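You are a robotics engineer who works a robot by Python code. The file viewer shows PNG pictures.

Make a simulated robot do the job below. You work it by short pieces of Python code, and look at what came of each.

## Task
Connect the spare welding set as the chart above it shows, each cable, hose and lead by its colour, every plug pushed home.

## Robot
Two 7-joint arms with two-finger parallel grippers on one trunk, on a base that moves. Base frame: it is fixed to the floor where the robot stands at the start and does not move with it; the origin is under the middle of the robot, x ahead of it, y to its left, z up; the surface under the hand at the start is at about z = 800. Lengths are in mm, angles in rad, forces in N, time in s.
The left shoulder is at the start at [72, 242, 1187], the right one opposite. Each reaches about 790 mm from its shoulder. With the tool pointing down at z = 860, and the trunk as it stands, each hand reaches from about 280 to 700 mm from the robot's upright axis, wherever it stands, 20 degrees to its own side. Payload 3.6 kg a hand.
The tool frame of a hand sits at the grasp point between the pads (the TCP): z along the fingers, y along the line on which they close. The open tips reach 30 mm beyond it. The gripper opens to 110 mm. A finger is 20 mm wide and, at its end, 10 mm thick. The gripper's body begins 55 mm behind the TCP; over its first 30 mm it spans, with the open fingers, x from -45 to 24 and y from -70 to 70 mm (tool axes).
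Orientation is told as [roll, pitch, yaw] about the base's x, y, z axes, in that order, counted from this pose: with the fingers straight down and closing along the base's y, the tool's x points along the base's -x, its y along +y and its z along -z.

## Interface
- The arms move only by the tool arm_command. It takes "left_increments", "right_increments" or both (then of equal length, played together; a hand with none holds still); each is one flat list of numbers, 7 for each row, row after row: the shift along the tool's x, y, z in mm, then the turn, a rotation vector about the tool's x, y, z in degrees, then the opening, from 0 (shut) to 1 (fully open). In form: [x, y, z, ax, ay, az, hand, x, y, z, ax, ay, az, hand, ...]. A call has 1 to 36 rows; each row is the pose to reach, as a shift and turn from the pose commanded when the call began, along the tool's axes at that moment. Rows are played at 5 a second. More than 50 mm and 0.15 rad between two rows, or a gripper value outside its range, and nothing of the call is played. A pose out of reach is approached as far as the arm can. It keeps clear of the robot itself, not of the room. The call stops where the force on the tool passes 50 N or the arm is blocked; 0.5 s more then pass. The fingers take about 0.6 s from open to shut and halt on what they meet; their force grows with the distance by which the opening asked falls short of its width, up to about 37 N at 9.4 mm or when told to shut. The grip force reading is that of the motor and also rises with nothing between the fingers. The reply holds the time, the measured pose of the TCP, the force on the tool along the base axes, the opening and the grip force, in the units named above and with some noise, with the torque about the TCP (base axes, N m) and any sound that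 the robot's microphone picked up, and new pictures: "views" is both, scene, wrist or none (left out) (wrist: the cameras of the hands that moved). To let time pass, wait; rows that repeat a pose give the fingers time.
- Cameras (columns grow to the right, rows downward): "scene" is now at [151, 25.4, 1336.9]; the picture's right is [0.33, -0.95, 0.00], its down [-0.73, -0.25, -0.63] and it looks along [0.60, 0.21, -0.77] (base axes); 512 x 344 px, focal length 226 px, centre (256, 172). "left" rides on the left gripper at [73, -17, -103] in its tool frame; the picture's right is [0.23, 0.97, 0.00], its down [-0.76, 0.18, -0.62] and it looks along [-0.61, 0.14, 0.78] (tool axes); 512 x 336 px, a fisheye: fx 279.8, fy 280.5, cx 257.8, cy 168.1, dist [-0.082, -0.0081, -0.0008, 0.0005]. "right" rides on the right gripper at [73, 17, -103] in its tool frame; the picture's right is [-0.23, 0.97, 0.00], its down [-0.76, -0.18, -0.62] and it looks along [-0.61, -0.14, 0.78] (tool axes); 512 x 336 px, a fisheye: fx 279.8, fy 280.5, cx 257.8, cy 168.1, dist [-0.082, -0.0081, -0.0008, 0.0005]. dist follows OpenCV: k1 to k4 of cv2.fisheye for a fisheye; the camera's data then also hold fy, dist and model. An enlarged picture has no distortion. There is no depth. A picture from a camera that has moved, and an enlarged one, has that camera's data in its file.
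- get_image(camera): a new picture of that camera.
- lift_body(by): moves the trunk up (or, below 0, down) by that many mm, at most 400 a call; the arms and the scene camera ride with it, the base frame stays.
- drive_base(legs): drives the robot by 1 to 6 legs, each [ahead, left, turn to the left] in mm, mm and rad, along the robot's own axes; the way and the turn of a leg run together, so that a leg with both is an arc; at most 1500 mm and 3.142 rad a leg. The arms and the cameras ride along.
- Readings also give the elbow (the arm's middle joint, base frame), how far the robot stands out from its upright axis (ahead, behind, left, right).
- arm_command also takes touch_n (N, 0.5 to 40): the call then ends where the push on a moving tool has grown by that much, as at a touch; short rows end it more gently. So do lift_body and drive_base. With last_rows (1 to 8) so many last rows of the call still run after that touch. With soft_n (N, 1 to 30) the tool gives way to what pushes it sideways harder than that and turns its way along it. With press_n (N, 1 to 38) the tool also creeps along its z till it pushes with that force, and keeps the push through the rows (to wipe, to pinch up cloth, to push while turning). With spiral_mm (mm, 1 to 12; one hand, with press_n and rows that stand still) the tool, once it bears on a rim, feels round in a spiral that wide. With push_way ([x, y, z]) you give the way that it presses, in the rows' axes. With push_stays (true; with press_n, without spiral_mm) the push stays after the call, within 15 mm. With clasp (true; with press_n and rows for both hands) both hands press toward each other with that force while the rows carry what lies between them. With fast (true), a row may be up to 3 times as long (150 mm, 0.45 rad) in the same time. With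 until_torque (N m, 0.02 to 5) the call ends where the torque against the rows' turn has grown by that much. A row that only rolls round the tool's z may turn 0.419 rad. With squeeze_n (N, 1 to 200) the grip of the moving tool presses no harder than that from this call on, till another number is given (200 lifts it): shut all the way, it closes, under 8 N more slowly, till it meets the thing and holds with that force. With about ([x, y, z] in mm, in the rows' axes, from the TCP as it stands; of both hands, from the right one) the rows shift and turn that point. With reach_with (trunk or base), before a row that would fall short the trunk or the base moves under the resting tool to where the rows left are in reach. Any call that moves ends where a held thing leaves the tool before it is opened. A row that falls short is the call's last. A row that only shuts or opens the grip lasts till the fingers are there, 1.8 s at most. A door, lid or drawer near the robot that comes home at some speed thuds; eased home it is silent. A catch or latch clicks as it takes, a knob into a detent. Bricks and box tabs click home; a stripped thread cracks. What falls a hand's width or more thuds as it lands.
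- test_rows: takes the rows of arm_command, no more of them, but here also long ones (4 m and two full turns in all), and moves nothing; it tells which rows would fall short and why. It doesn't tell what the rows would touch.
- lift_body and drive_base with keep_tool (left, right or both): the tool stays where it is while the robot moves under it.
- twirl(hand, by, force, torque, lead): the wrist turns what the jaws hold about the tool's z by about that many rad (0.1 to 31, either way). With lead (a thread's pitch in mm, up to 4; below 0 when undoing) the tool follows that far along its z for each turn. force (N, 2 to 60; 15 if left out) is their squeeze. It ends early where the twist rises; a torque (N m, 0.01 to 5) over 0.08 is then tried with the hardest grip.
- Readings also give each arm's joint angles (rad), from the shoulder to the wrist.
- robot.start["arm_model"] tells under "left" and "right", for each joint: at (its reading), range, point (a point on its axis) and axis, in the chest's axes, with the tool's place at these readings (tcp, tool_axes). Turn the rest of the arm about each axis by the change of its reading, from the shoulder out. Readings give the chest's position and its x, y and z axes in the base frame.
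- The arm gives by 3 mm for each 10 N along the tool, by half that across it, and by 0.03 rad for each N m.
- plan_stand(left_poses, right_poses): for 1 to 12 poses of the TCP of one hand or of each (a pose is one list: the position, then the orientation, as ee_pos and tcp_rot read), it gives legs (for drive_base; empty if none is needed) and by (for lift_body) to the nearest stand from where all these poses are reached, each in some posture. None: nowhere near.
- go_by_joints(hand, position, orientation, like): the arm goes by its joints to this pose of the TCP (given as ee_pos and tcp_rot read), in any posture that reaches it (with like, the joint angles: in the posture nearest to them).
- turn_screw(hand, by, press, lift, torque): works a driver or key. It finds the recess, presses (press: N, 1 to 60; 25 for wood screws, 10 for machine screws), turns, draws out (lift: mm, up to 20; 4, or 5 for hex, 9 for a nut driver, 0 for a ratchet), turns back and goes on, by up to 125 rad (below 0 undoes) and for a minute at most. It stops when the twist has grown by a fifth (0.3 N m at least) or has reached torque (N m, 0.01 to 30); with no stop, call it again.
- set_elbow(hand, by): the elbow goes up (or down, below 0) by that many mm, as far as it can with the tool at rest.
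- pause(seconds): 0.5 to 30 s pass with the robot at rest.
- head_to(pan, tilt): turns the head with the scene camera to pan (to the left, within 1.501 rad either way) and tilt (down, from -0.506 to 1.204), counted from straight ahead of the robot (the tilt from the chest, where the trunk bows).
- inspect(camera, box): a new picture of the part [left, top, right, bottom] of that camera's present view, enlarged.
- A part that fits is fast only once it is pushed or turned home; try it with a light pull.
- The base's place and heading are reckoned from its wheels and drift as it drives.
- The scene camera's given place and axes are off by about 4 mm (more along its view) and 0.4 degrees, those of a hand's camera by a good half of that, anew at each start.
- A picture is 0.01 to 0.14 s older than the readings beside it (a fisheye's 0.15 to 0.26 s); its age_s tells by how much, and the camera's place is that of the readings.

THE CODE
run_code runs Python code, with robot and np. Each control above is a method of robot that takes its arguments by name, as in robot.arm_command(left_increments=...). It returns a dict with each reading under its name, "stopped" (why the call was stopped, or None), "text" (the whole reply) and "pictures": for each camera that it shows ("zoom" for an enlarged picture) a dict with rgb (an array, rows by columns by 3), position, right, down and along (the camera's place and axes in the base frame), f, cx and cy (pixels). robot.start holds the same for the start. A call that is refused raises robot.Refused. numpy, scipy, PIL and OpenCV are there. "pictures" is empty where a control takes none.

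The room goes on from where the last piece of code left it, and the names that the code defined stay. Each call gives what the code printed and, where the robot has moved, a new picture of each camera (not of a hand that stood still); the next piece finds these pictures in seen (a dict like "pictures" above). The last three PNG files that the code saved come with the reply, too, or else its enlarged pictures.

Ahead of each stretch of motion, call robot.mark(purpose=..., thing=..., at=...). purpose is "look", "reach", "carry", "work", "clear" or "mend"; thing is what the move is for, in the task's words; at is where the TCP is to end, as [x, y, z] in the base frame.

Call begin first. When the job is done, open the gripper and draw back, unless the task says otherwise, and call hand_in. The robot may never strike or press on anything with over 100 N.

Request:
begin()

```text
The code runs in /workdir/runs/start0.
t: 0.0
left_ee_pos: [414.6, 407.4, 1192.7]
left_tcp_rot: [-0.001, 0.0, 0.001]
left_contact_force: [-0.1, 0.4, 0.3]
left_moment: [0.0, -0.04, 0.04]
left_grip_width: 110.2
left_grip_force: 0.0
left_joint angles: [2.597, 1.203, -2.025, 1.756, 2.861, -2.417, 1.464]
left_elbow: [169.2, 522.0, 1284.2]
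right_ee_pos: [284.3, 25.5, 1123.0]
right_tcp_rot: [0.001, 0.001, 0.0]
right_contact_force: [1.2, 0.0, -0.5]
right_moment: [0.01, 0.01, 0.0]
right_grip_width: 109.8
right_grip_force: 0.1
right_joint angles: [2.119, 0.133, -1.457, 2.044, -1.73, 1.857, -1.806]
right_elbow: [359.1, -257.1, 1312.0]
trunk travel left (down, up): [-303.0, 461.0]
robot x, y, heading: [1.9, 1.5, 0.0]
stands out: [464.0, 277.0, 593.0, 318.0]
chest position: [52.1, 0.5, 1189.3]
chest axes: [[0.9893, 0.0, -0.1456], [0.0, 1.0, -0.0002], [0.1456, 0.0002, 0.9893]]
head pan, tilt: [0.332, 0.885]
at 0 s; pictures: scene, right, left
```

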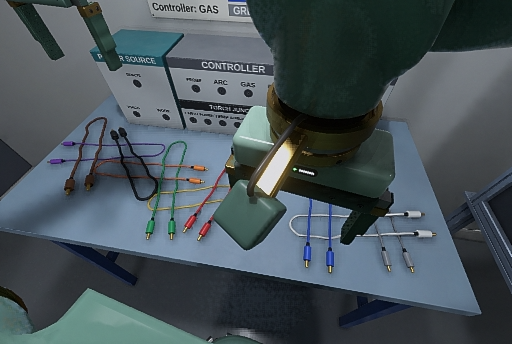

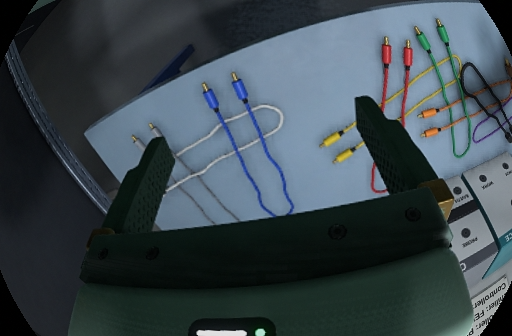

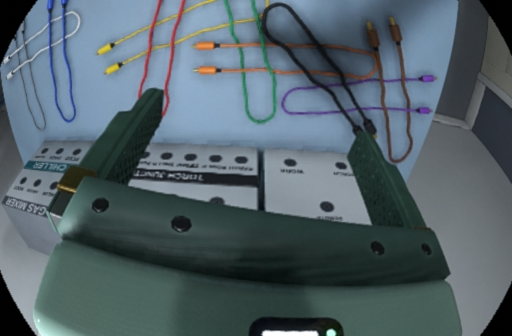

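```python
from PIL import Image
import json
print(robot.start.keys())
print(robot.start["arm_model"])
robot.mark(purpose="look", thing="chart", at=[284.3,25.5,1123.0])
r=robot.head_to(pan=0.25, tilt=0.25)
print(r['text'])
Image.fromarray(r['pictures']['scene']['rgb']).resize((1024,688),Image.LANCZOS).save('a.png')
print({k:v for k,v in r['pictures']['scene'].items() if k!='rgb'})
```

```text
dict_keys(['stopped', 'text', 't', 'left_ee_pos', 'left_tcp_rot', 'left_contact_force', 'left_moment', 'left_grip_width', 'left_grip_force', 'left_joint angles', 'left_elbow', 'right_ee_pos', 'right_tcp_rot', 'right_contact_force', 'right_moment', 'right_grip_width', 'right_grip_force', 'right_joint angles', 'right_elbow', 'trunk travel left (down, up)', 'robot x, y, heading', 'stands out', 'chest position', 'chest axes', 'head pan, tilt', 'pictures', 'arm_model'])
{'left': {'at': [2.59757, 1.20201, -2.02371, 1.75528, 2.8599, -2.41676, 1.46503], 'range': [[-1.15192, 2.96706], [-0.40143, 2.56563], [-2.56563, 2.56563], [0.03491, 2.51327], [-2.86234, 2.86234], [-2.86234, 2.86234], [-3.00197, 3.00197]], 'point': [[19.4, 173.4, 0.2], [19.4, 241.5, 0.2], [36.9, 328.8, 29.1], [101.1, 523.0, 110.9], [180.9, 502.9, 161.7], [329.8, 407.0, 245.2], [337.8, 407.0, 190.8]], 'axis': [[0.0, -1.0, -0.0002], [-0.8558, -0.0001, 0.5172], [-0.1864, -0.9327, -0.3087], [0.5584, 0.1579, -0.8144], [-0.7604, 0.4898, -0.4264], [-0.9246, -0.0928, 0.3694], [-0.1457, -0.0002, 0.9893]], 'slides': [False, False, False, False, False, False, False], 'tcp': [357.5, 407.0, 57.2], 'tool_axes': [[-0.9893, -0.0014, -0.1457], [-0.0014, 1.0, -0.0001], [0.1457, 0.0002, -0.9893]]}, 'right': {'at': [2.119, 0.13352, -1.457, 2.04361, -1.73032, 1.8579, -1.80589], 'range': [[-1.15192, 2.96706], [-0.40143, 2.56563], [-2.56563, 2.56563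], [0.03491, 2.51327], [-2.86234, 2.86234], [-2.86234, 2.86234], [-3.00197, 3.00197]], 'point': [[19.4, -173.9, 0.2], [19.4, -242.0, 0.2], [98.6, -254.4, 48.5], [284.8, -254.8, 166.3], [276.4, -158.8, 173.8], [210.3, 24.8, 156.6], [218.3, 24.8, 102.2]], 'axis': [[0.0, -1.0, -0.0002], [0.5216, 0.0002, -0.8532], [0.8456, -0.1331, 0.5169], [-0.5311, -0.1127, 0.8398], [-0.3375, 0.9373, -0.0876], [-0.7602, 0.2022, -0.6174], [0.1457, 0.0003, -0.9893]], 'slides': [False, False, False, False, False, False, False], 'tcp': [238.0, 24.8, -31.3], 'tool_axes': [[-0.9893, 0.0003, -0.1457], [0.0003, 1.0, 0.0003], [0.1457, 0.0003, -0.9893]]}}
t: 1.4
left_ee_pos: [414.7, 407.7, 1192.5]
left_tcp_rot: [-0.001, 0.002, 0.001]
left_contact_force: [-0.5, 0.3, 0.3]
left_moment: [0.03, 0.03, -0.01]
left_grip_width: 110.2
left_grip_force: 0.0
left_joint angles: [2.597, 1.203, -2.025, 1.754, 2.861, -2.417, 1.464]
left_elbow: [169.2, 522.0, 1284.2]
right_ee_pos: [284.4, 25.6, 1123.3]
right_tcp_rot: [0.001, 0.001, 0.0]
right_contact_force: [0.0, 0.0, 0.3]
right_moment: [0.01, 0.01, 0.01]
right_grip_width: 109.8
right_grip_force: 0.1
right_joint angles: [2.119, 0.133, -1.457, 2.042, -1.73, 1.859, -1.808]
right_elbow: [356.8, -253.6, 1310.6]
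trunk travel left (down, up): [-303.0, 461.0]
robot x, y, heading: [1.9, 1.5, 0.0]
stands out: [464.0, 277.0, 593.0, 318.0]
chest position: [52.1, 0.5, 1189.3]
chest axes: [[0.9893, 0.0, -0.1456], [0.0, 1.0, -0.0002], [0.1456, 0.0002, 0.9893]]
head pan, tilt: [0.251, 0.251]
{'position': array([ 169.6,   23.8, 1393.1]), 'right': array([ 2.486e-01, -9.686e-01,  1.000e-04]), 'down': array([-0.2412, -0.062 , -0.9685]), 'along': array([ 0.9381,  0.2407, -0.2491]), 'f': 225.7, 'cx': 256.0, 'cy': 172.0, 'age_s': 0.09}
at 1 s; pictures: scene, a.png
```

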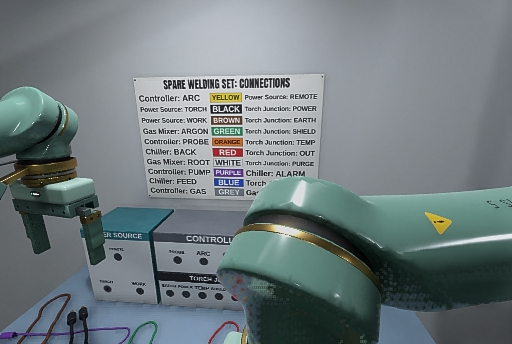

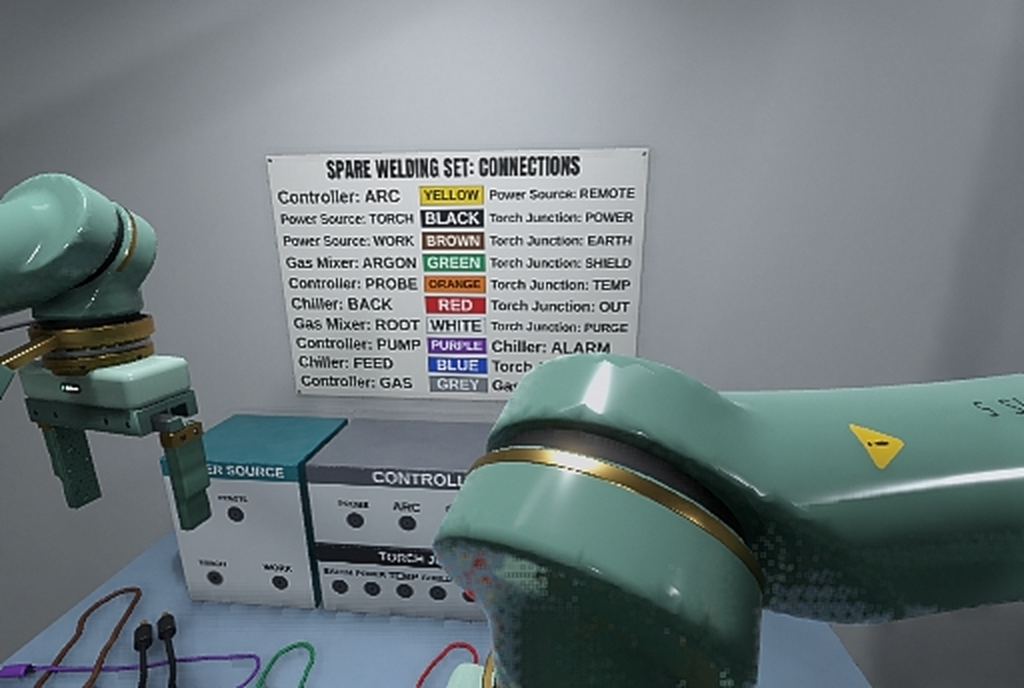

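```python
import numpy as np, cv2
from scipy.spatial.transform import Rotation as Rot, Slerp
np.set_printoptions(precision=3, suppress=True, linewidth=150)
R0=np.diag([-1.,1,-1])
def rpy2R(r): return Rot.from_euler('xyz',r).as_matrix()@R0
def R2rpy(R): return Rot.from_matrix(R@R0).as_euler('xyz')
S={'last':r}
def upd(r):
    S['last']=r; return r
def pose(h):
    r=S['last']; return np.array(r[h+'_ee_pos'],float), rpy2R(r[h+'_tcp_rot'])
def brief(r,hs=('left','right')):
    print('t',r['t'],'stopped',r['stopped'])
    for h in hs:
        print(h,np.array(r[h+'_ee_pos']),np.array(r[h+'_tcp_rot']),'F',r[h+'_contact_force'],'M',r[h+'_moment'],'w',r[h+'_grip_width'],'gf',r[h+'_grip_force'])
def rows_to(p0,Ra,p1,Rb,g0,g1,step=45,rstep=0.14,n=None):
    rv=Rot.from_matrix(Ra.T@Rb).as_rotvec(); d=Ra.T@(np.array(p1)-p0)
    if n is None: n=int(max(1,np.ceil(np.linalg.norm(d)/step),np.ceil(np.linalg.norm(rv)/rstep)))
    rows=[]
    for i in range(1,n+1):
        s=i/n
        rows+=list(d*s)+list(np.degrees(rv*s))+[g0+(g1-g0)*s]
    return [float(x) for x in rows]
p,R=pose('right')
rows=rows_to(p,R,[330,-330,1123],R,1,1)
print(robot.test_rows(right_increments=rows)['text'])
robot.mark(purpose="look", thing="chart and welding set", at=[330,-330,1123])
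r=upd(robot.arm_command(right_increments=rows,views='both'))
brief(r)
z=robot.inspect(camera='scene',box=[125,65,335,206])
print(z['text']); print(z['pictures']['zoom']['rgb'].shape)
Image.fromarray(z['pictures']['zoom']['rgb']).save('a.png')
z2=robot.inspect(camera='scene',box=[70,195,290,343])
Image.fromarray(z2['pictures']['zoom']['rgb']).save('b.png')
z3=robot.inspect(camera='scene',box=[200,195,420,343])
Image.fromarray(z3['pictures']['zoom']['rgb']).save('c.png')
```

```text
every row is in reach
t 3.0 stopped stopped in row 6 (right hand): the arm was blocked (forearm on something outside); the commanded pose is now the measured one
left [ 414.4  407.8 1193. ] [-0.003  0.     0.001] F [0.3, 0.2, -0.8] M [0.02, 0.0, -0.01] w 110.2 gf 0.0
right [ 310.2 -169.7 1123.5] [0.003 0.001 0.006] F [0.0, -0.3, 0.1] M [-0.03, 0.01, -0.01] w 109.8 gf 0.1
2.44 times; it has an f, cx and cy of its own
(344, 512, 3)
at 3 s; pictures: scene, right, a.png, b.png, c.png
```

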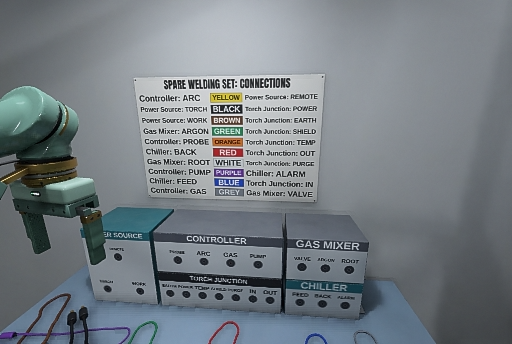

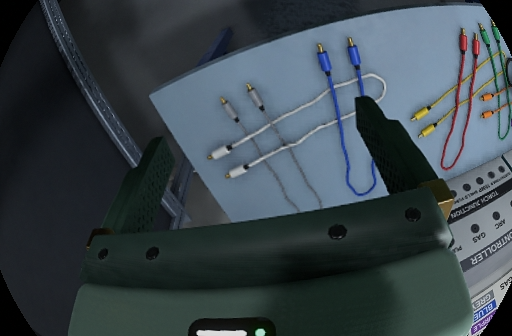

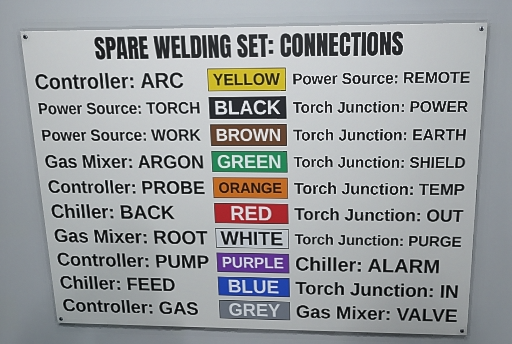

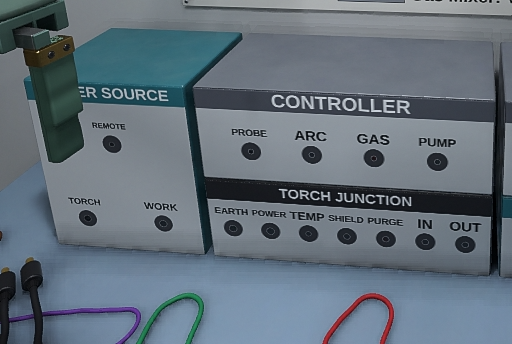

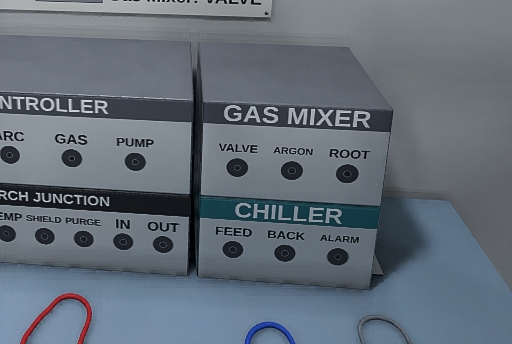

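```python
print(r['text'])
P={}
P['up']=r['pictures']['scene']
P['z_left']=z2['pictures']['zoom']; P['z_right']=z3['pictures']['zoom']
P['right1']=r['pictures']['right']
robot.mark(purpose="look", thing="obstacle on the right", at=[310,-170,1123])
r=upd(robot.head_to(pan=-0.9, tilt=0.45))
P['rightside']=r['pictures']['scene']
Image.fromarray(r['pictures']['scene']['rgb']).resize((1024,688),Image.LANCZOS).save('a.png')
print({k:v for k,v in r['pictures']['scene'].items() if k!='rgb'})
```

```text
t: 3.0
left_ee_pos: [414.4, 407.8, 1193.0]
left_tcp_rot: [-0.003, 0.0, 0.001]
left_contact_force: [0.3, 0.2, -0.8]
left_moment: [0.02, 0.0, -0.01]
left_grip_width: 110.2
left_grip_force: 0.0
left_joint angles: [2.599, 1.199, -2.025, 1.754, 2.862, -2.417, 1.466]
left_elbow: [169.0, 521.4, 1280.9]
right_ee_pos: [310.2, -169.7, 1123.5]
right_tcp_rot: [0.003, 0.001, 0.006]
right_contact_force: [0.0, -0.3, 0.1]
right_moment: [-0.03, 0.01, -0.01]
right_grip_width: 109.8
right_grip_force: 0.1
right_joint angles: [2.176, 0.855, -1.536, 2.377, -1.73, 1.967, -2.253]
right_elbow: [274.9, -458.3, 1288.6]
right joints allow a turn about the tool's z of: [5.585, -0.698]
the right forearm leant on something, up to 50 N
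trunk travel left (down, up): [-302.0, 461.0]
robot x, y, heading: [1.8, 1.6, 0.0]
stands out: [464.0, 277.0, 594.0, 519.0]
chest position: [52.0, 0.9, 1189.0]
chest axes: [[0.9894, -0.0003, -0.1454], [0.0001, 1.0, -0.0011], [0.1454, 0.0011, 0.9894]]
head pan, tilt: [0.251, 0.251]
stops so far: 1
stopped in row 6 (right hand): the arm was blocked (forearm on something outside); the commanded pose is now the measured one
{'position': array([ 135.9,  -70.5, 1374.4]), 'right': array([-0.783, -0.622,  0.002]), 'down': array([-0.272,  0.34 , -0.9  ]), 'along': array([ 0.559, -0.706, -0.435]), 'f': 225.7, 'cx': 256.0, 'cy': 172.0, 'age_s': 0.106}
at 5 s; pictures: scene, a.png
```

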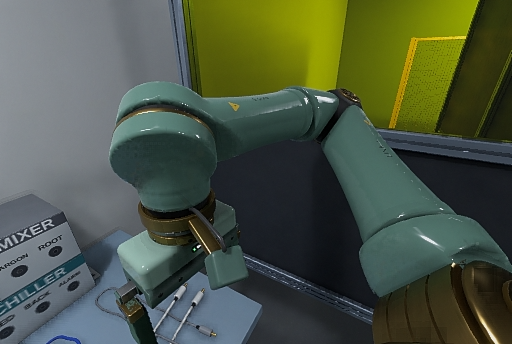

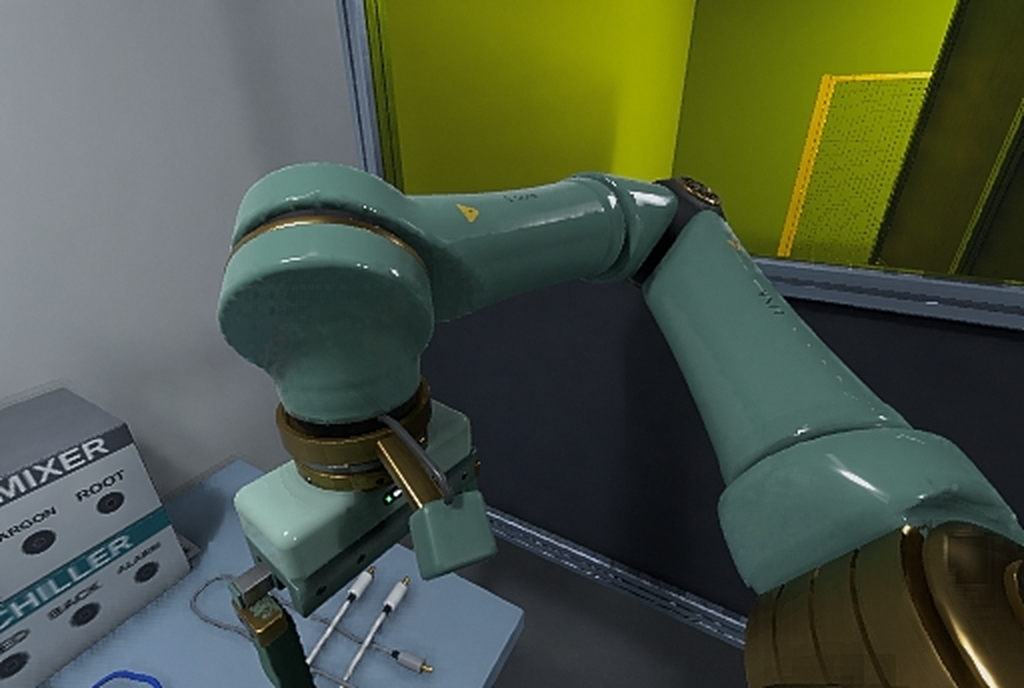

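```python
robot.mark(purpose="look", thing="room on the left and the table", at=[310,-170,1123])
r=upd(robot.head_to(pan=1.1, tilt=0.6))
P['leftside']=r['pictures']['scene']
Image.fromarray(r['pictures']['scene']['rgb']).resize((1024,688),Image.LANCZOS).save('a.png')
print({k:v for k,v in r['pictures']['scene'].items() if k!='rgb'})
r=upd(robot.head_to(pan=0.3, tilt=0.85))
P['table']=r['pictures']['scene']
Image.fromarray(r['pictures']['scene']['rgb']).resize((1536,1032),Image.LANCZOS).save('b.png')
print({k:v for k,v in r['pictures']['scene'].items() if k!='rgb'})
print(r['text'])
```

```text
{'position': array([ 118.5,   82. , 1360.5]), 'right': array([ 0.892, -0.453,  0.   ]), 'down': array([-0.257, -0.506, -0.824]), 'along': array([ 0.373,  0.734, -0.567]), 'f': 225.7, 'cx': 256.0, 'cy': 172.0, 'age_s': 0.098}
{'position': array([ 153.4,   25.6, 1339.4]), 'right': array([ 0.296, -0.955,  0.002]), 'down': array([-0.719, -0.224, -0.658]), 'along': array([ 0.629,  0.193, -0.753]), 'f': 225.7, 'cx': 256.0, 'cy': 172.0, 'age_s': 0.091}
t: 8.7
left_ee_pos: [415.9, 409.5, 1192.9]
left_tcp_rot: [-0.003, 0.002, 0.001]
left_contact_force: [0.7, 0.4, -0.4]
left_moment: [0.03, -0.01, 0.03]
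left_grip_width: 110.2
left_grip_force: 0.2
left_joint angles: [2.597, 1.199, -2.025, 1.754, 2.861, -2.416, 1.466]
left_elbow: [169.0, 521.4, 1280.9]
right_ee_pos: [310.3, -169.4, 1123.4]
right_tcp_rot: [0.004, 0.001, 0.012]
right_contact_force: [0.3, 0.5, -0.4]
right_moment: [0.0, 0.0, 0.02]
right_grip_width: 109.8
right_grip_force: 0.0
right_joint angles: [2.176, 0.86, -1.536, 2.381, -1.73, 1.965, -2.26]
right_elbow: [273.3, -457.6, 1287.2]
the right forearm leant on something, up to 9 N
trunk travel left (down, up): [-302.0, 461.0]
robot x, y, heading: [1.9, 1.6, 0.0]
stands out: [464.0, 277.0, 595.0, 520.0]
chest position: [53.5, 2.7, 1189.6]
chest axes: [[0.9893, 0.0001, -0.1456], [-0.0003, 1.0, -0.0018], [0.1456, 0.0018, 0.9893]]
head pan, tilt: [0.3, 0.852]
stops so far: 1
at 9 s; pictures: scene, a.png, b.png
```

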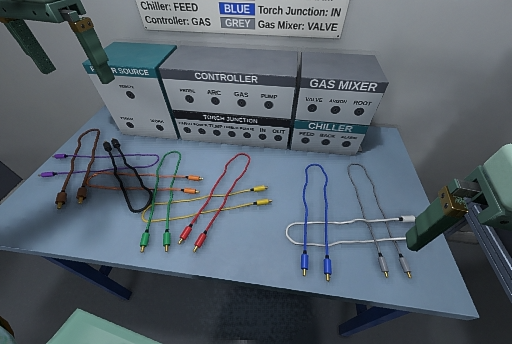

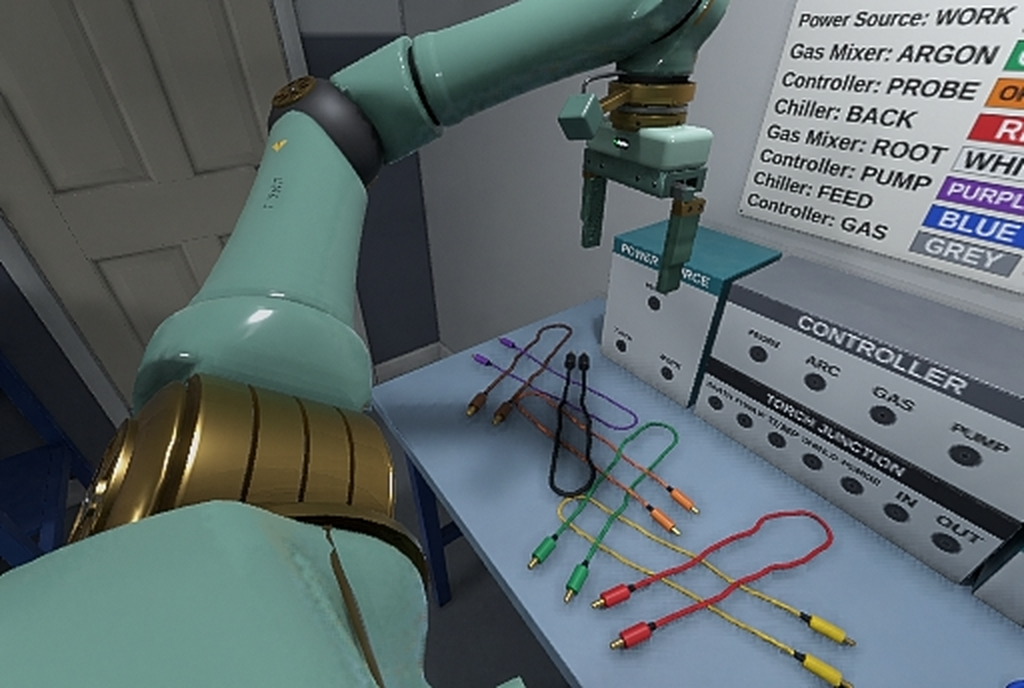

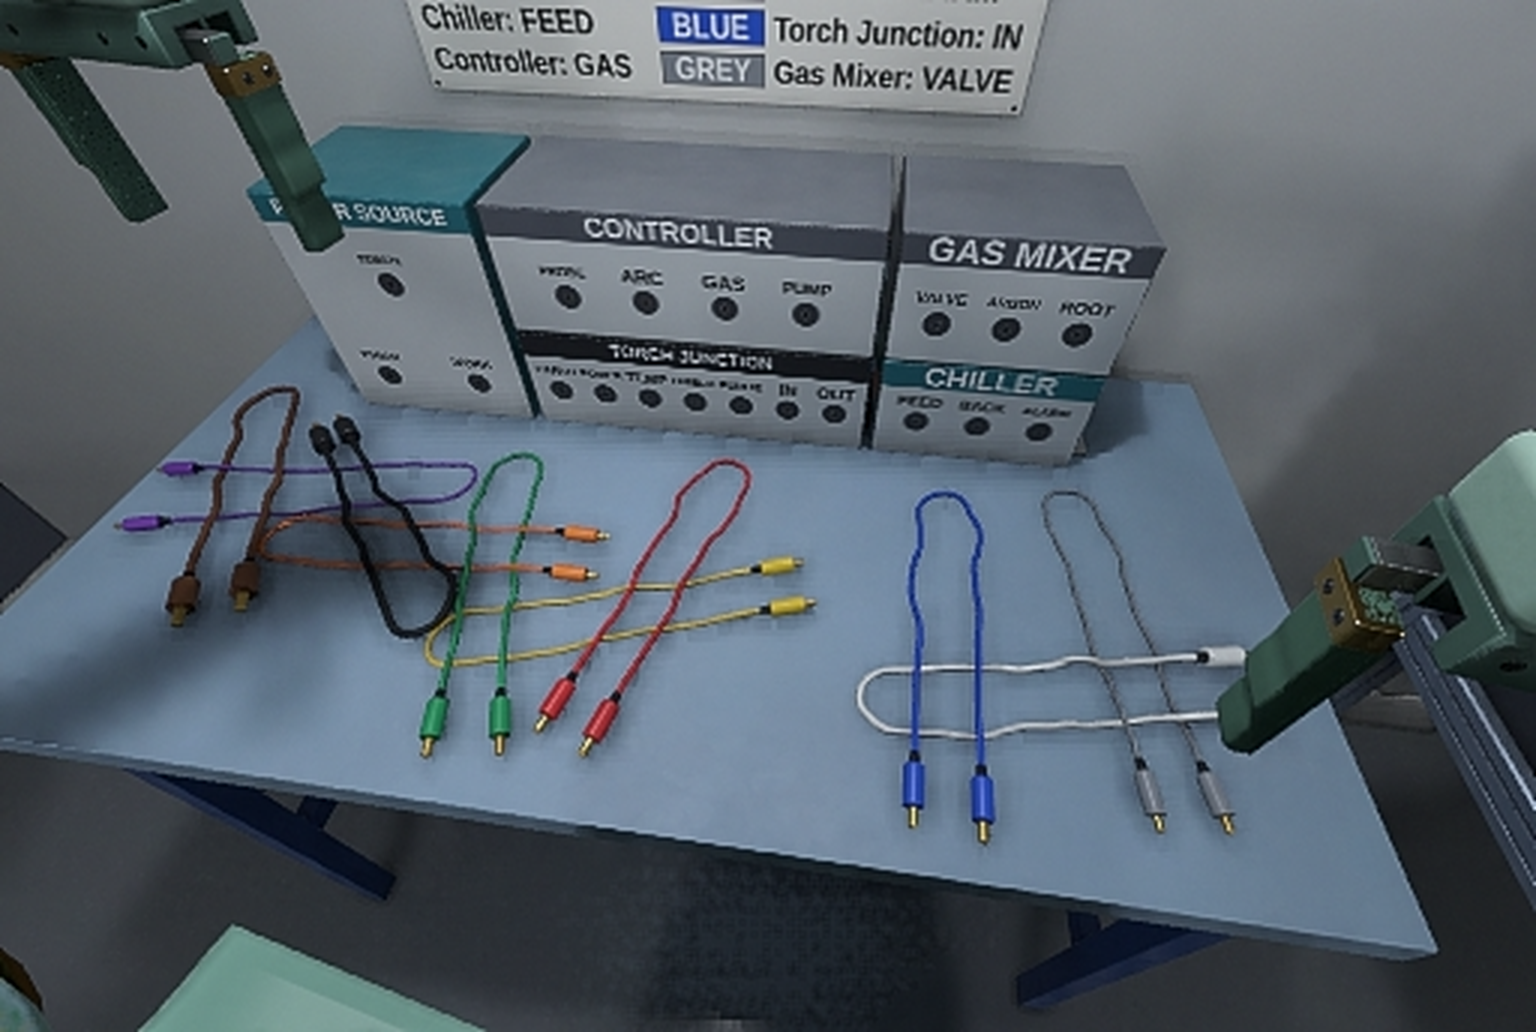

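```python
def zoom(cam,box,name=None,scale=2):
    z=robot.inspect(camera=cam,box=[float(b) for b in box])['pictures']['zoom']
    if name:
        im=Image.fromarray(z['rgb']); im.resize((im.width*scale,im.height*scale),Image.LANCZOS).save(name)
    return z
def ray(c,u,v):
    if 'dist' in c and c.get('dist') is not None:
        K=np.array([[c['f'],0,c['cx']],[0,c.get('fy',c['f']),c['cy']],[0,0,1.]])
        x,y=cv2.fisheye.undistortPoints(np.array([[[u,v]]],float),K,np.array(c['dist'],float))[0,0]
    else:
        x=(u-c['cx'])/c['f']; y=(v-c['cy'])/c.get('fy',c['f'])
    d=x*np.array(c['right'])+y*np.array(c['down'])+np.array(c['along'])
    return np.array(c['position'],float), d/np.linalg.norm(d)
def hit(c,u,v,ax,val):
    o,d=ray(c,u,v); return o+d*(val-o[ax])/d[ax]
def proj(c,p):
    p=np.atleast_2d(np.array(p,float))-np.array(c['position'])
    X=np.stack([p@np.array(c['right']),p@np.array(c['down']),p@np.array(c['along'])],1)
    if 'dist' in c and c.get('dist') is not None:
        rr=np.hypot(X[:,0],X[:,1]); th=np.arctan2(rr,X[:,2]); k=c['dist']
        td=th*(1+k[0]*th**2+k[1]*th**4+k[2]*th**6+k[3]*th**8)
        s=td/np.maximum(rr,1e-9)
        return np.stack([c['cx']+c['f']*X[:,0]*s,c['cy']+c.get('fy',c['f'])*X[:,1]*s],1)
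    return np.stack([c['cx']+c['f']*X[:,0]/X[:,2],c['cy']+c.get('fy',c['f'])*X[:,1]/X[:,2]],1)
def tri(obs):
    A=np.zeros((3,3));b=np.zeros(3)
    for c,u,v in obs:
        o,d=ray(c,u,v);M=np.eye(3)-np.outer(d,d);A+=M;b+=M@o
    p=np.linalg.solve(A,b)
    return p,[float(np.linalg.norm(np.cross(p-ray(c,u,v)[0],ray(c,u,v)[1]))) for c,u,v in obs]
P['t1']=zoom('scene',[30,120,180,221],'a.png')
P['t2']=zoom('scene',[130,150,290,258],'b.png')
P['t3']=zoom('scene',[270,160,450,281],'c.png')
P['s1']=zoom('scene',[95,65,205,139])
P['s2']=zoom('scene',[175,80,295,161])
P['s3']=zoom('scene',[280,80,390,154])
c=P['table']
for n,(u,v) in dict(fl=(0,738),fr=(1436,950),br=(1190,385),psl=(365,402),psr=(537,417),tjr=(866,446),chr=(1070,463)).items():
    print(n,hit(c,u/3,v/3,2,800))
print({k:v for k,v in P['right1'].items() if k!='rgb'})
print({k:v for k,v in P['t1'].items() if k!='rgb'})
```

```text
fl [185.621 694.536 800.   ]
fr [ 364.78  -384.644  800.   ]
br [ 975.728 -284.171  800.   ]
psl [634.903 696.219 800.   ]
psr [673.069 478.562 800.   ]
tjr [741.154  87.234 800.   ]
chr [ 782.357 -140.035  800.   ]
{'position': array([ 237.3, -153.4, 1227.4]), 'right': array([0.222, 0.975, 0.003]), 'down': array([ 0.762, -0.176,  0.623]), 'along': array([ 0.608, -0.136, -0.782]), 'f': 279.8, 'cx': 257.8, 'cy': 168.1, 'fy': 280.5, 'dist': array([-0.082, -0.008, -0.001,  0.001]), 'model': 'fisheye', 'age_s': 0.202}
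{'position': array([ 153.4,   25.6, 1339.4]), 'right': array([ 0.296, -0.955,  0.002]), 'down': array([-0.719, -0.224, -0.658]), 'along': array([ 0.629,  0.193, -0.753]), 'f': 768.9, 'cx': 770.3, 'cy': 177.1, 'age_s': 0.091}
at 9 s; pictures: a.png, b.png, c.png
```

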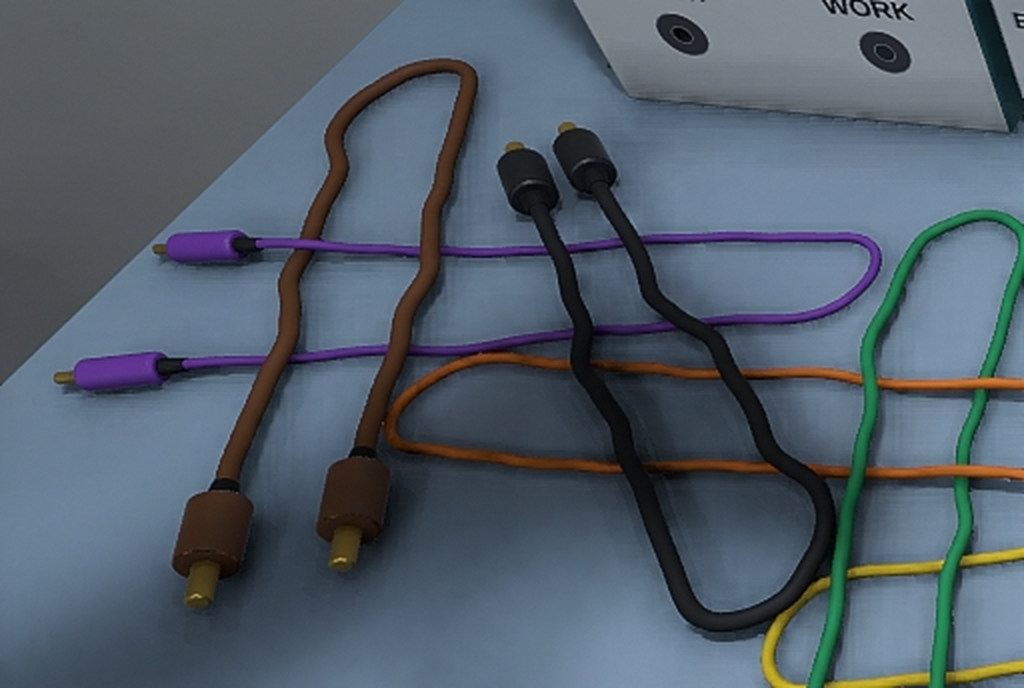

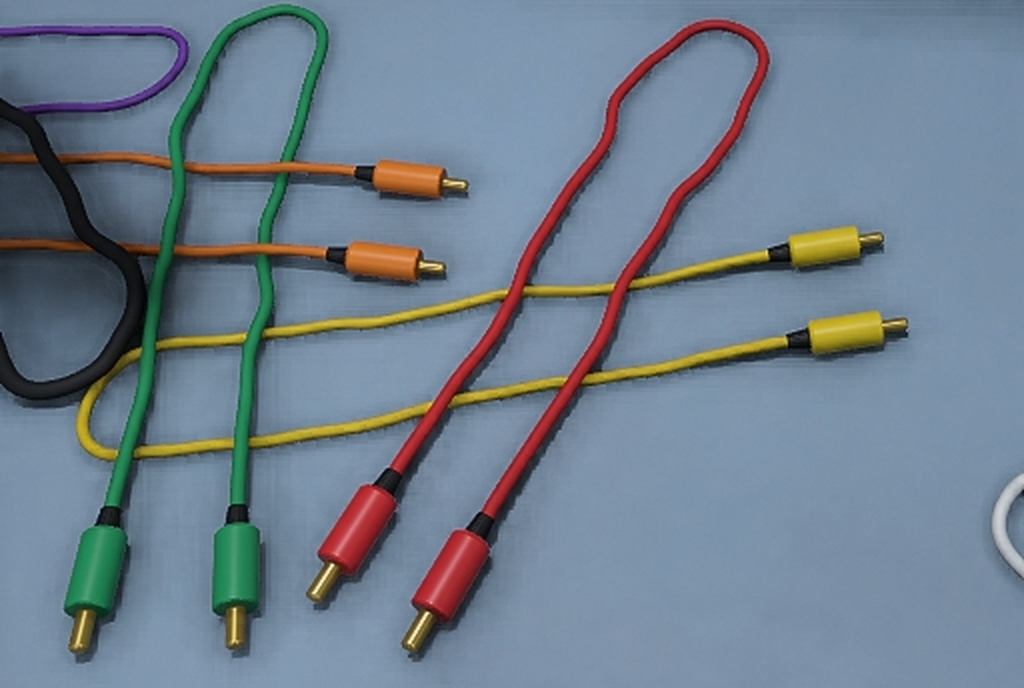

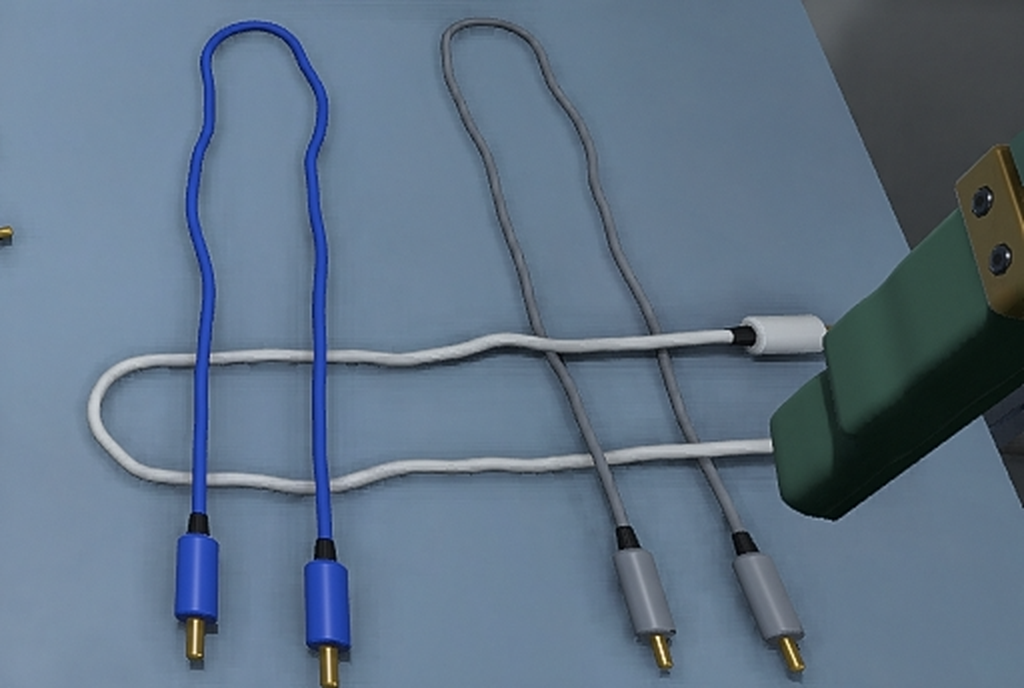

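```python
import time
def save(c,name,scale=2):
    im=Image.fromarray(c['rgb']); im.resize((im.width*scale,im.height*scale),Image.LANCZOS).save(name)
save(P['s1'],'a.png');save(P['s2'],'b.png');save(P['s3'],'c.png')
c=P['rightside']
# bottom rail of screen on the floor?
for (u,v) in [(495,530),(745,645)]:
    print('rail',hit(c,u/2,v/2,2,0), hit(c,u/2,v/2,2,150))
for (u,v) in [(760,275),(1023,305)]:
    print('midrail',hit(c,u/2,v/2,1,-520),hit(c,u/2,v/2,2,1150))
c=P['leftside']
for (u,v) in [(380,385),(438,360)]:
    print('left wall floor',hit(c,u/2,v/2,2,0))
print('table FL',hit(c,372/2,392/2,2,800), 'BL', hit(c,600/2,298/2,2,800))
```

```text
rail [ 948.188 -994.545    0.   ] [ 859.536 -893.696  150.   ]
rail [  100.649 -1132.519     0.   ] [  104.496 -1016.612   150.   ]
midrail [ 205.475 -520.    1253.   ] [ 264.504 -901.37  1150.   ]
midrail [  40.804 -520.    1263.226] [ -56.048 -977.799 1150.   ]
left wall floor [ 307.233 1821.004    0.   ]
left wall floor [ 615.395 1885.333    0.   ]
table FL [177.809 784.612 800.   ] BL [783.24  891.177 800.   ]
at 9 s; pictures: a.png, b.png, c.png
```

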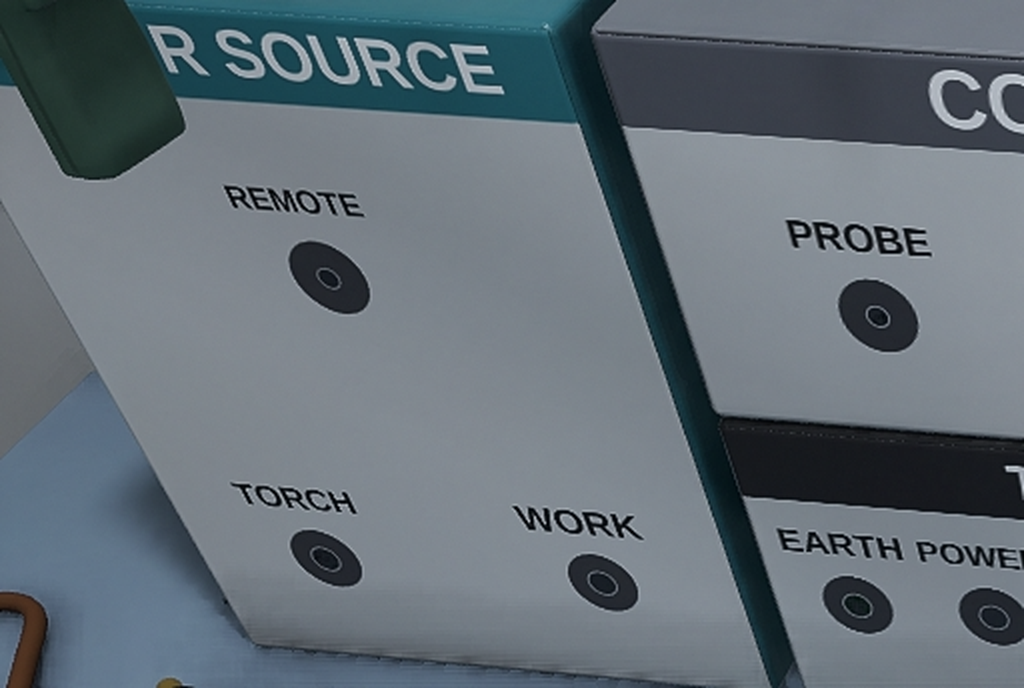

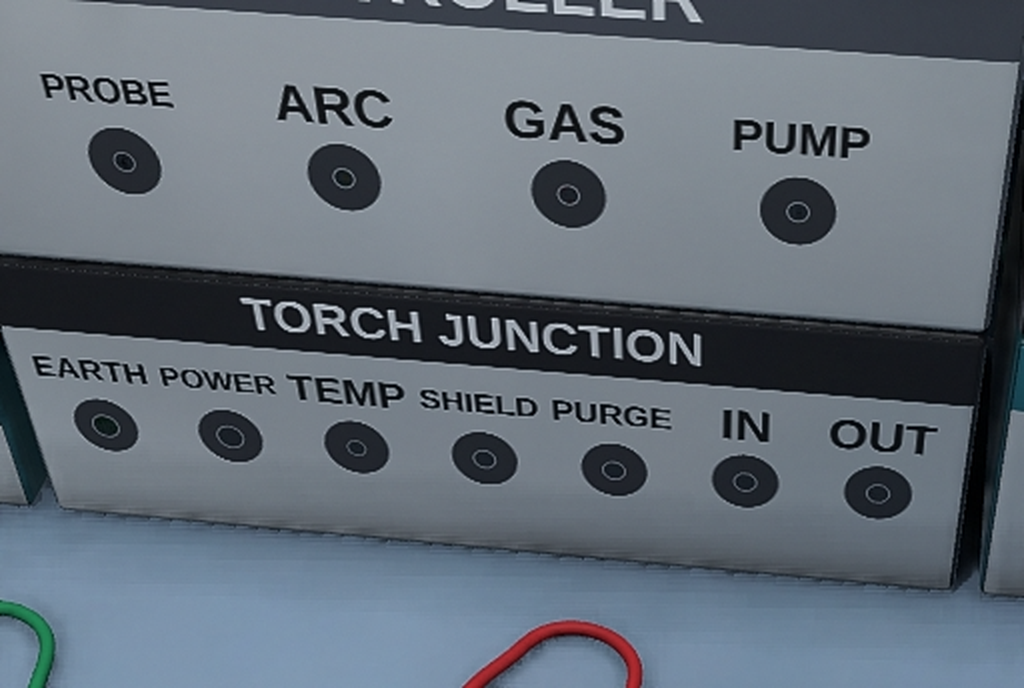

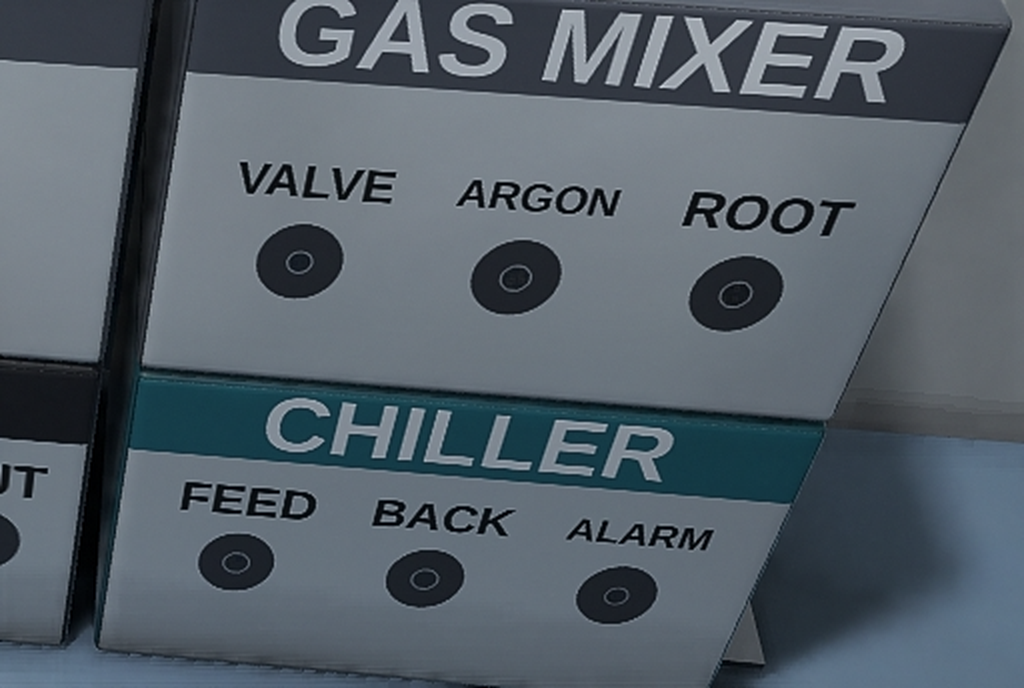

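```python
P['L0']=robot.get_image(camera='left')['pictures']['left']
P['R1']=robot.get_image(camera='right')['pictures']['right']
P['Lz1']=zoom('left',[80,20,290,158],'a.png')
P['Lz2']=zoom('left',[250,0,470,144],'b.png')
P['Rz1']=zoom('right',[190,30,400,168],'c.png')
for k in ['Lz1','Lz2','Rz1']: print({kk:v for kk,v in P[k].items() if kk!='rgb'},P[k]['rgb'].shape)
```

```text
{'position': array([ 343. ,  391.4, 1295. ]), 'right': array([-0.23 ,  0.973, -0.002]), 'down': array([0.762, 0.181, 0.622]), 'along': array([ 0.606,  0.141, -0.783]), 'f': 475.0, 'cx': 449.2, 'cy': 451.2, 'age_s': 0.208} (512, 512, 3)
{'position': array([ 343. ,  391.4, 1295. ]), 'right': array([-0.23 ,  0.973, -0.002]), 'down': array([0.762, 0.181, 0.622]), 'along': array([ 0.606,  0.141, -0.783]), 'f': 338.4, 'cx': 11.0, 'cy': 468.3, 'age_s': 0.208} (512, 512, 3)
{'position': array([ 237.7, -154.9, 1227.5]), 'right': array([0.216, 0.977, 0.005]), 'down': array([ 0.764, -0.172,  0.622]), 'along': array([ 0.608, -0.13 , -0.783]), 'f': 545.3, 'cx': 152.1, 'cy': 430.3, 'age_s': 0.186} (512, 512, 3)
at 9 s; pictures: a.png, b.png, c.png
```

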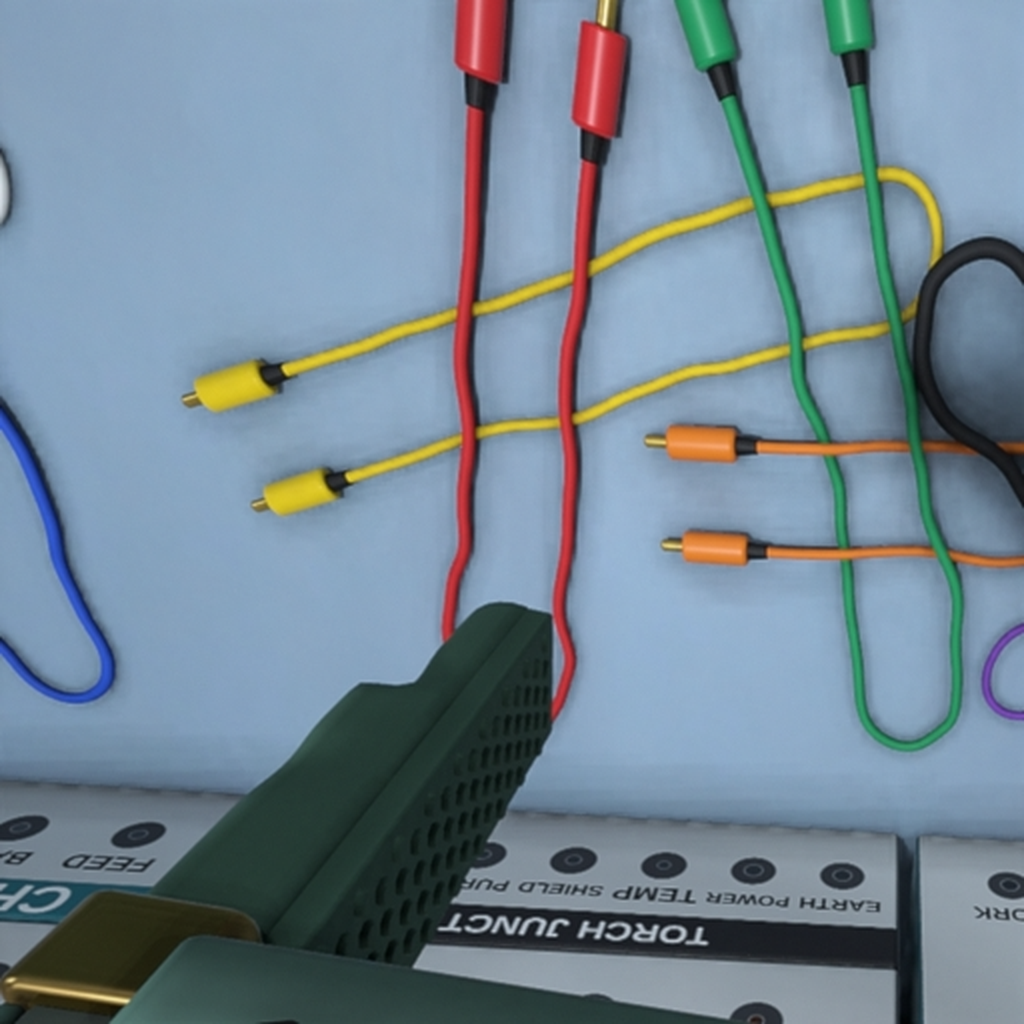

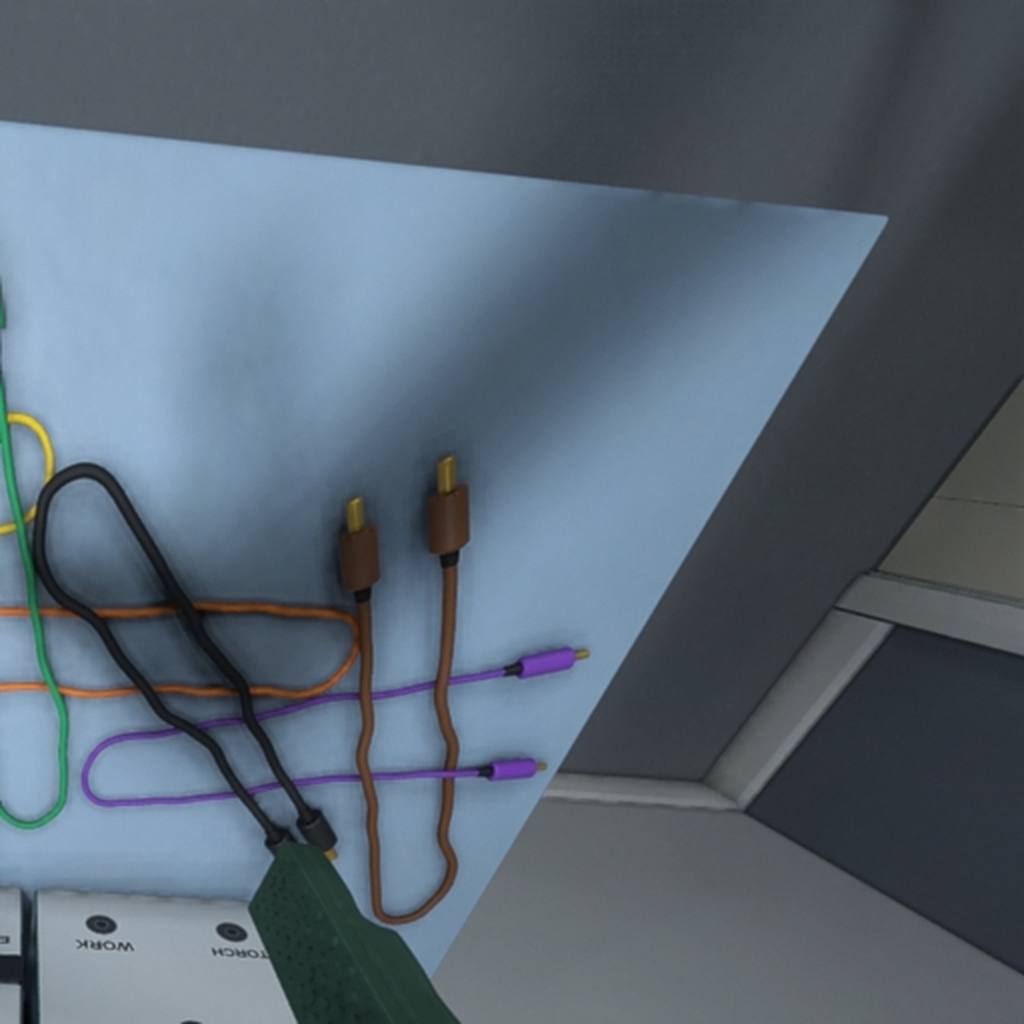

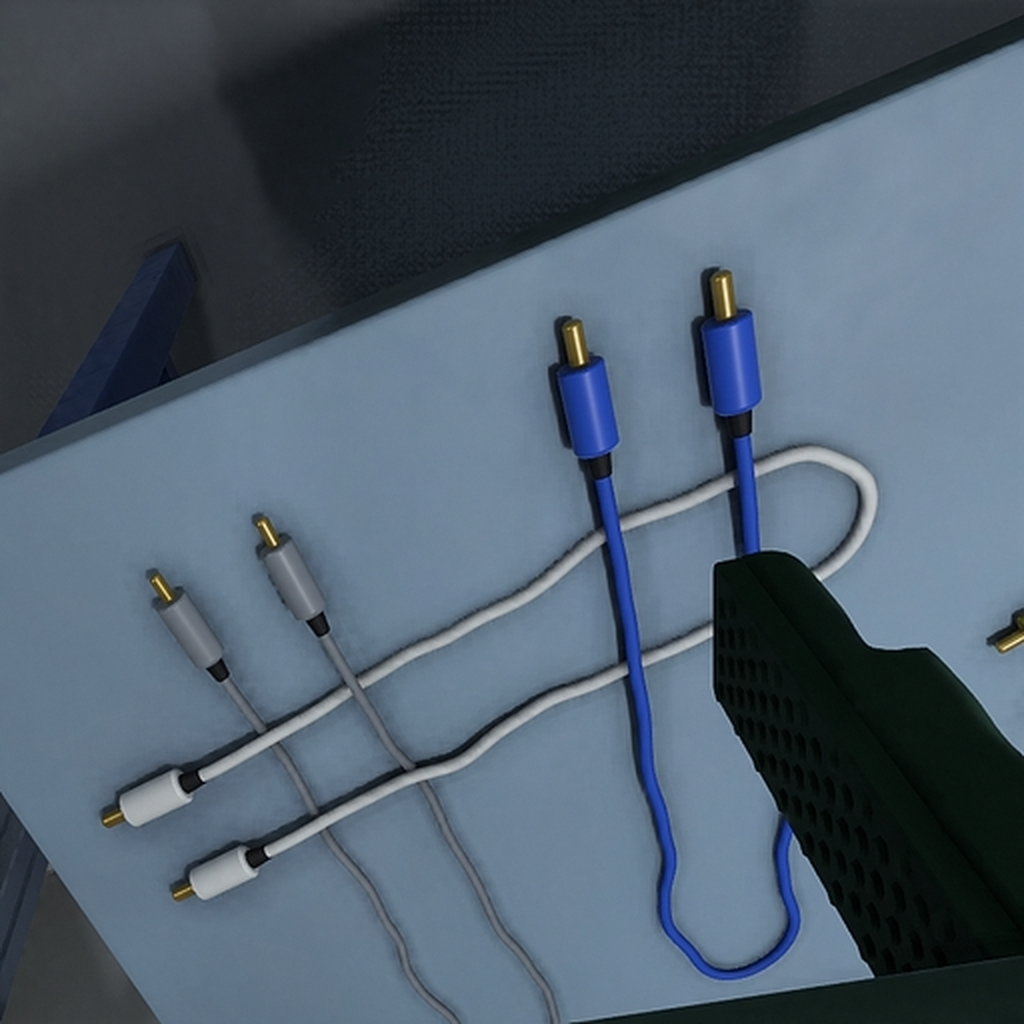

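```python
def T2(*obs): # pixel coords given in 2x images
    return tri([(P[k],u/2-0.0,v/2-0.0) for k,u,v in obs])
print('EARTH',T2(('Lz1',842,875),('s2',106,425)))
print('POWER',T2(('Lz1',753,871),('s2',231,436)))
print('TEMP',T2(('Lz1',664,866),('s2',357,447)))
print('SHIELD',T2(('Lz1',574,860),('s2',485,458)))
print('FEED',T2(('Lz1',139,834),('s3',236,562)))
print('WORK',T2(('Lz2',101,924),('s1',603,582)))
print('TORCH',T2(('Lz2',232,931),('s1',326,557)))
print('orange far tip',T2(('Lz1',663,545),('t2',468,186)))
print('orange near tip',T2(('Lz1',645,440),('t2',445,268)))
print('yellow far tip',T2(('Lz1',252,507),('t2',884,238)))
print('yellow near tip',T2(('Lz1',183,402),('t2',907,324)))
print('blue L tip',T2(('Rz1',723,272),('t3',195,658)))
print('grey L tip',T2(('Rz1',260,517),('t3',665,668)))
print('brown L tip',T2(('Lz2',447,458),('t1',198,603)))
print('purple tip',T2(('Lz2',589,654),('t1',55,378)))
```

```text
EARTH (array([676.644, 435.008, 848.226]), [0.10260976307576516, 0.10260976307591595])
POWER (array([685.958, 383.764, 847.836]), [0.044870908356755855, 0.04487090835672972])
TEMP (array([694.825, 332.584, 847.501]), [0.11347406230595476, 0.11347406230598055])
SHIELD (array([703.196, 281.043, 847.389]), [0.5428642867614735, 0.5428642867618005])
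FEED (array([743.292,  37.809, 846.996]), [1.2878112272484705, 1.2878112272484028])
WORK (array([660.579, 532.782, 848.205]), [0.08563787041871405, 0.08563787041851911])
TORCH (array([642.427, 641.607, 848.2  ]), [0.05397484331913213, 0.05397484331886687])
orange far tip (array([525.412, 309.924, 802.659]), [0.08643269275349058, 0.08643269275334206])
orange near tip (array([477.301, 297.86 , 803.815]), [0.06192045026425219, 0.061920450264333474])
yellow far tip (array([553.218, 109.977, 804.322]), [0.1765275252121857, 0.17652752521216153])
yellow near tip (array([510.01 ,  87.601, 804.648]), [0.05894527156654712, 0.05894527156645456])
blue L tip (array([337.914, -30.497, 812.071]), [3.5538229240690957, 3.5538229240690336])
grey L tip (array([ 385.887, -204.095,  815.622]), [2.7225718144628606, 2.722571814462871])
brown L tip (array([311.956, 641.894, 803.986]), [0.28293072595302254, 0.28293072595305374])
purple tip (array([387.692, 808.243, 801.183]), [0.6011014144224918, 0.6011014144223527])
at 9 s; pictures: none, as the robot has not moved
```

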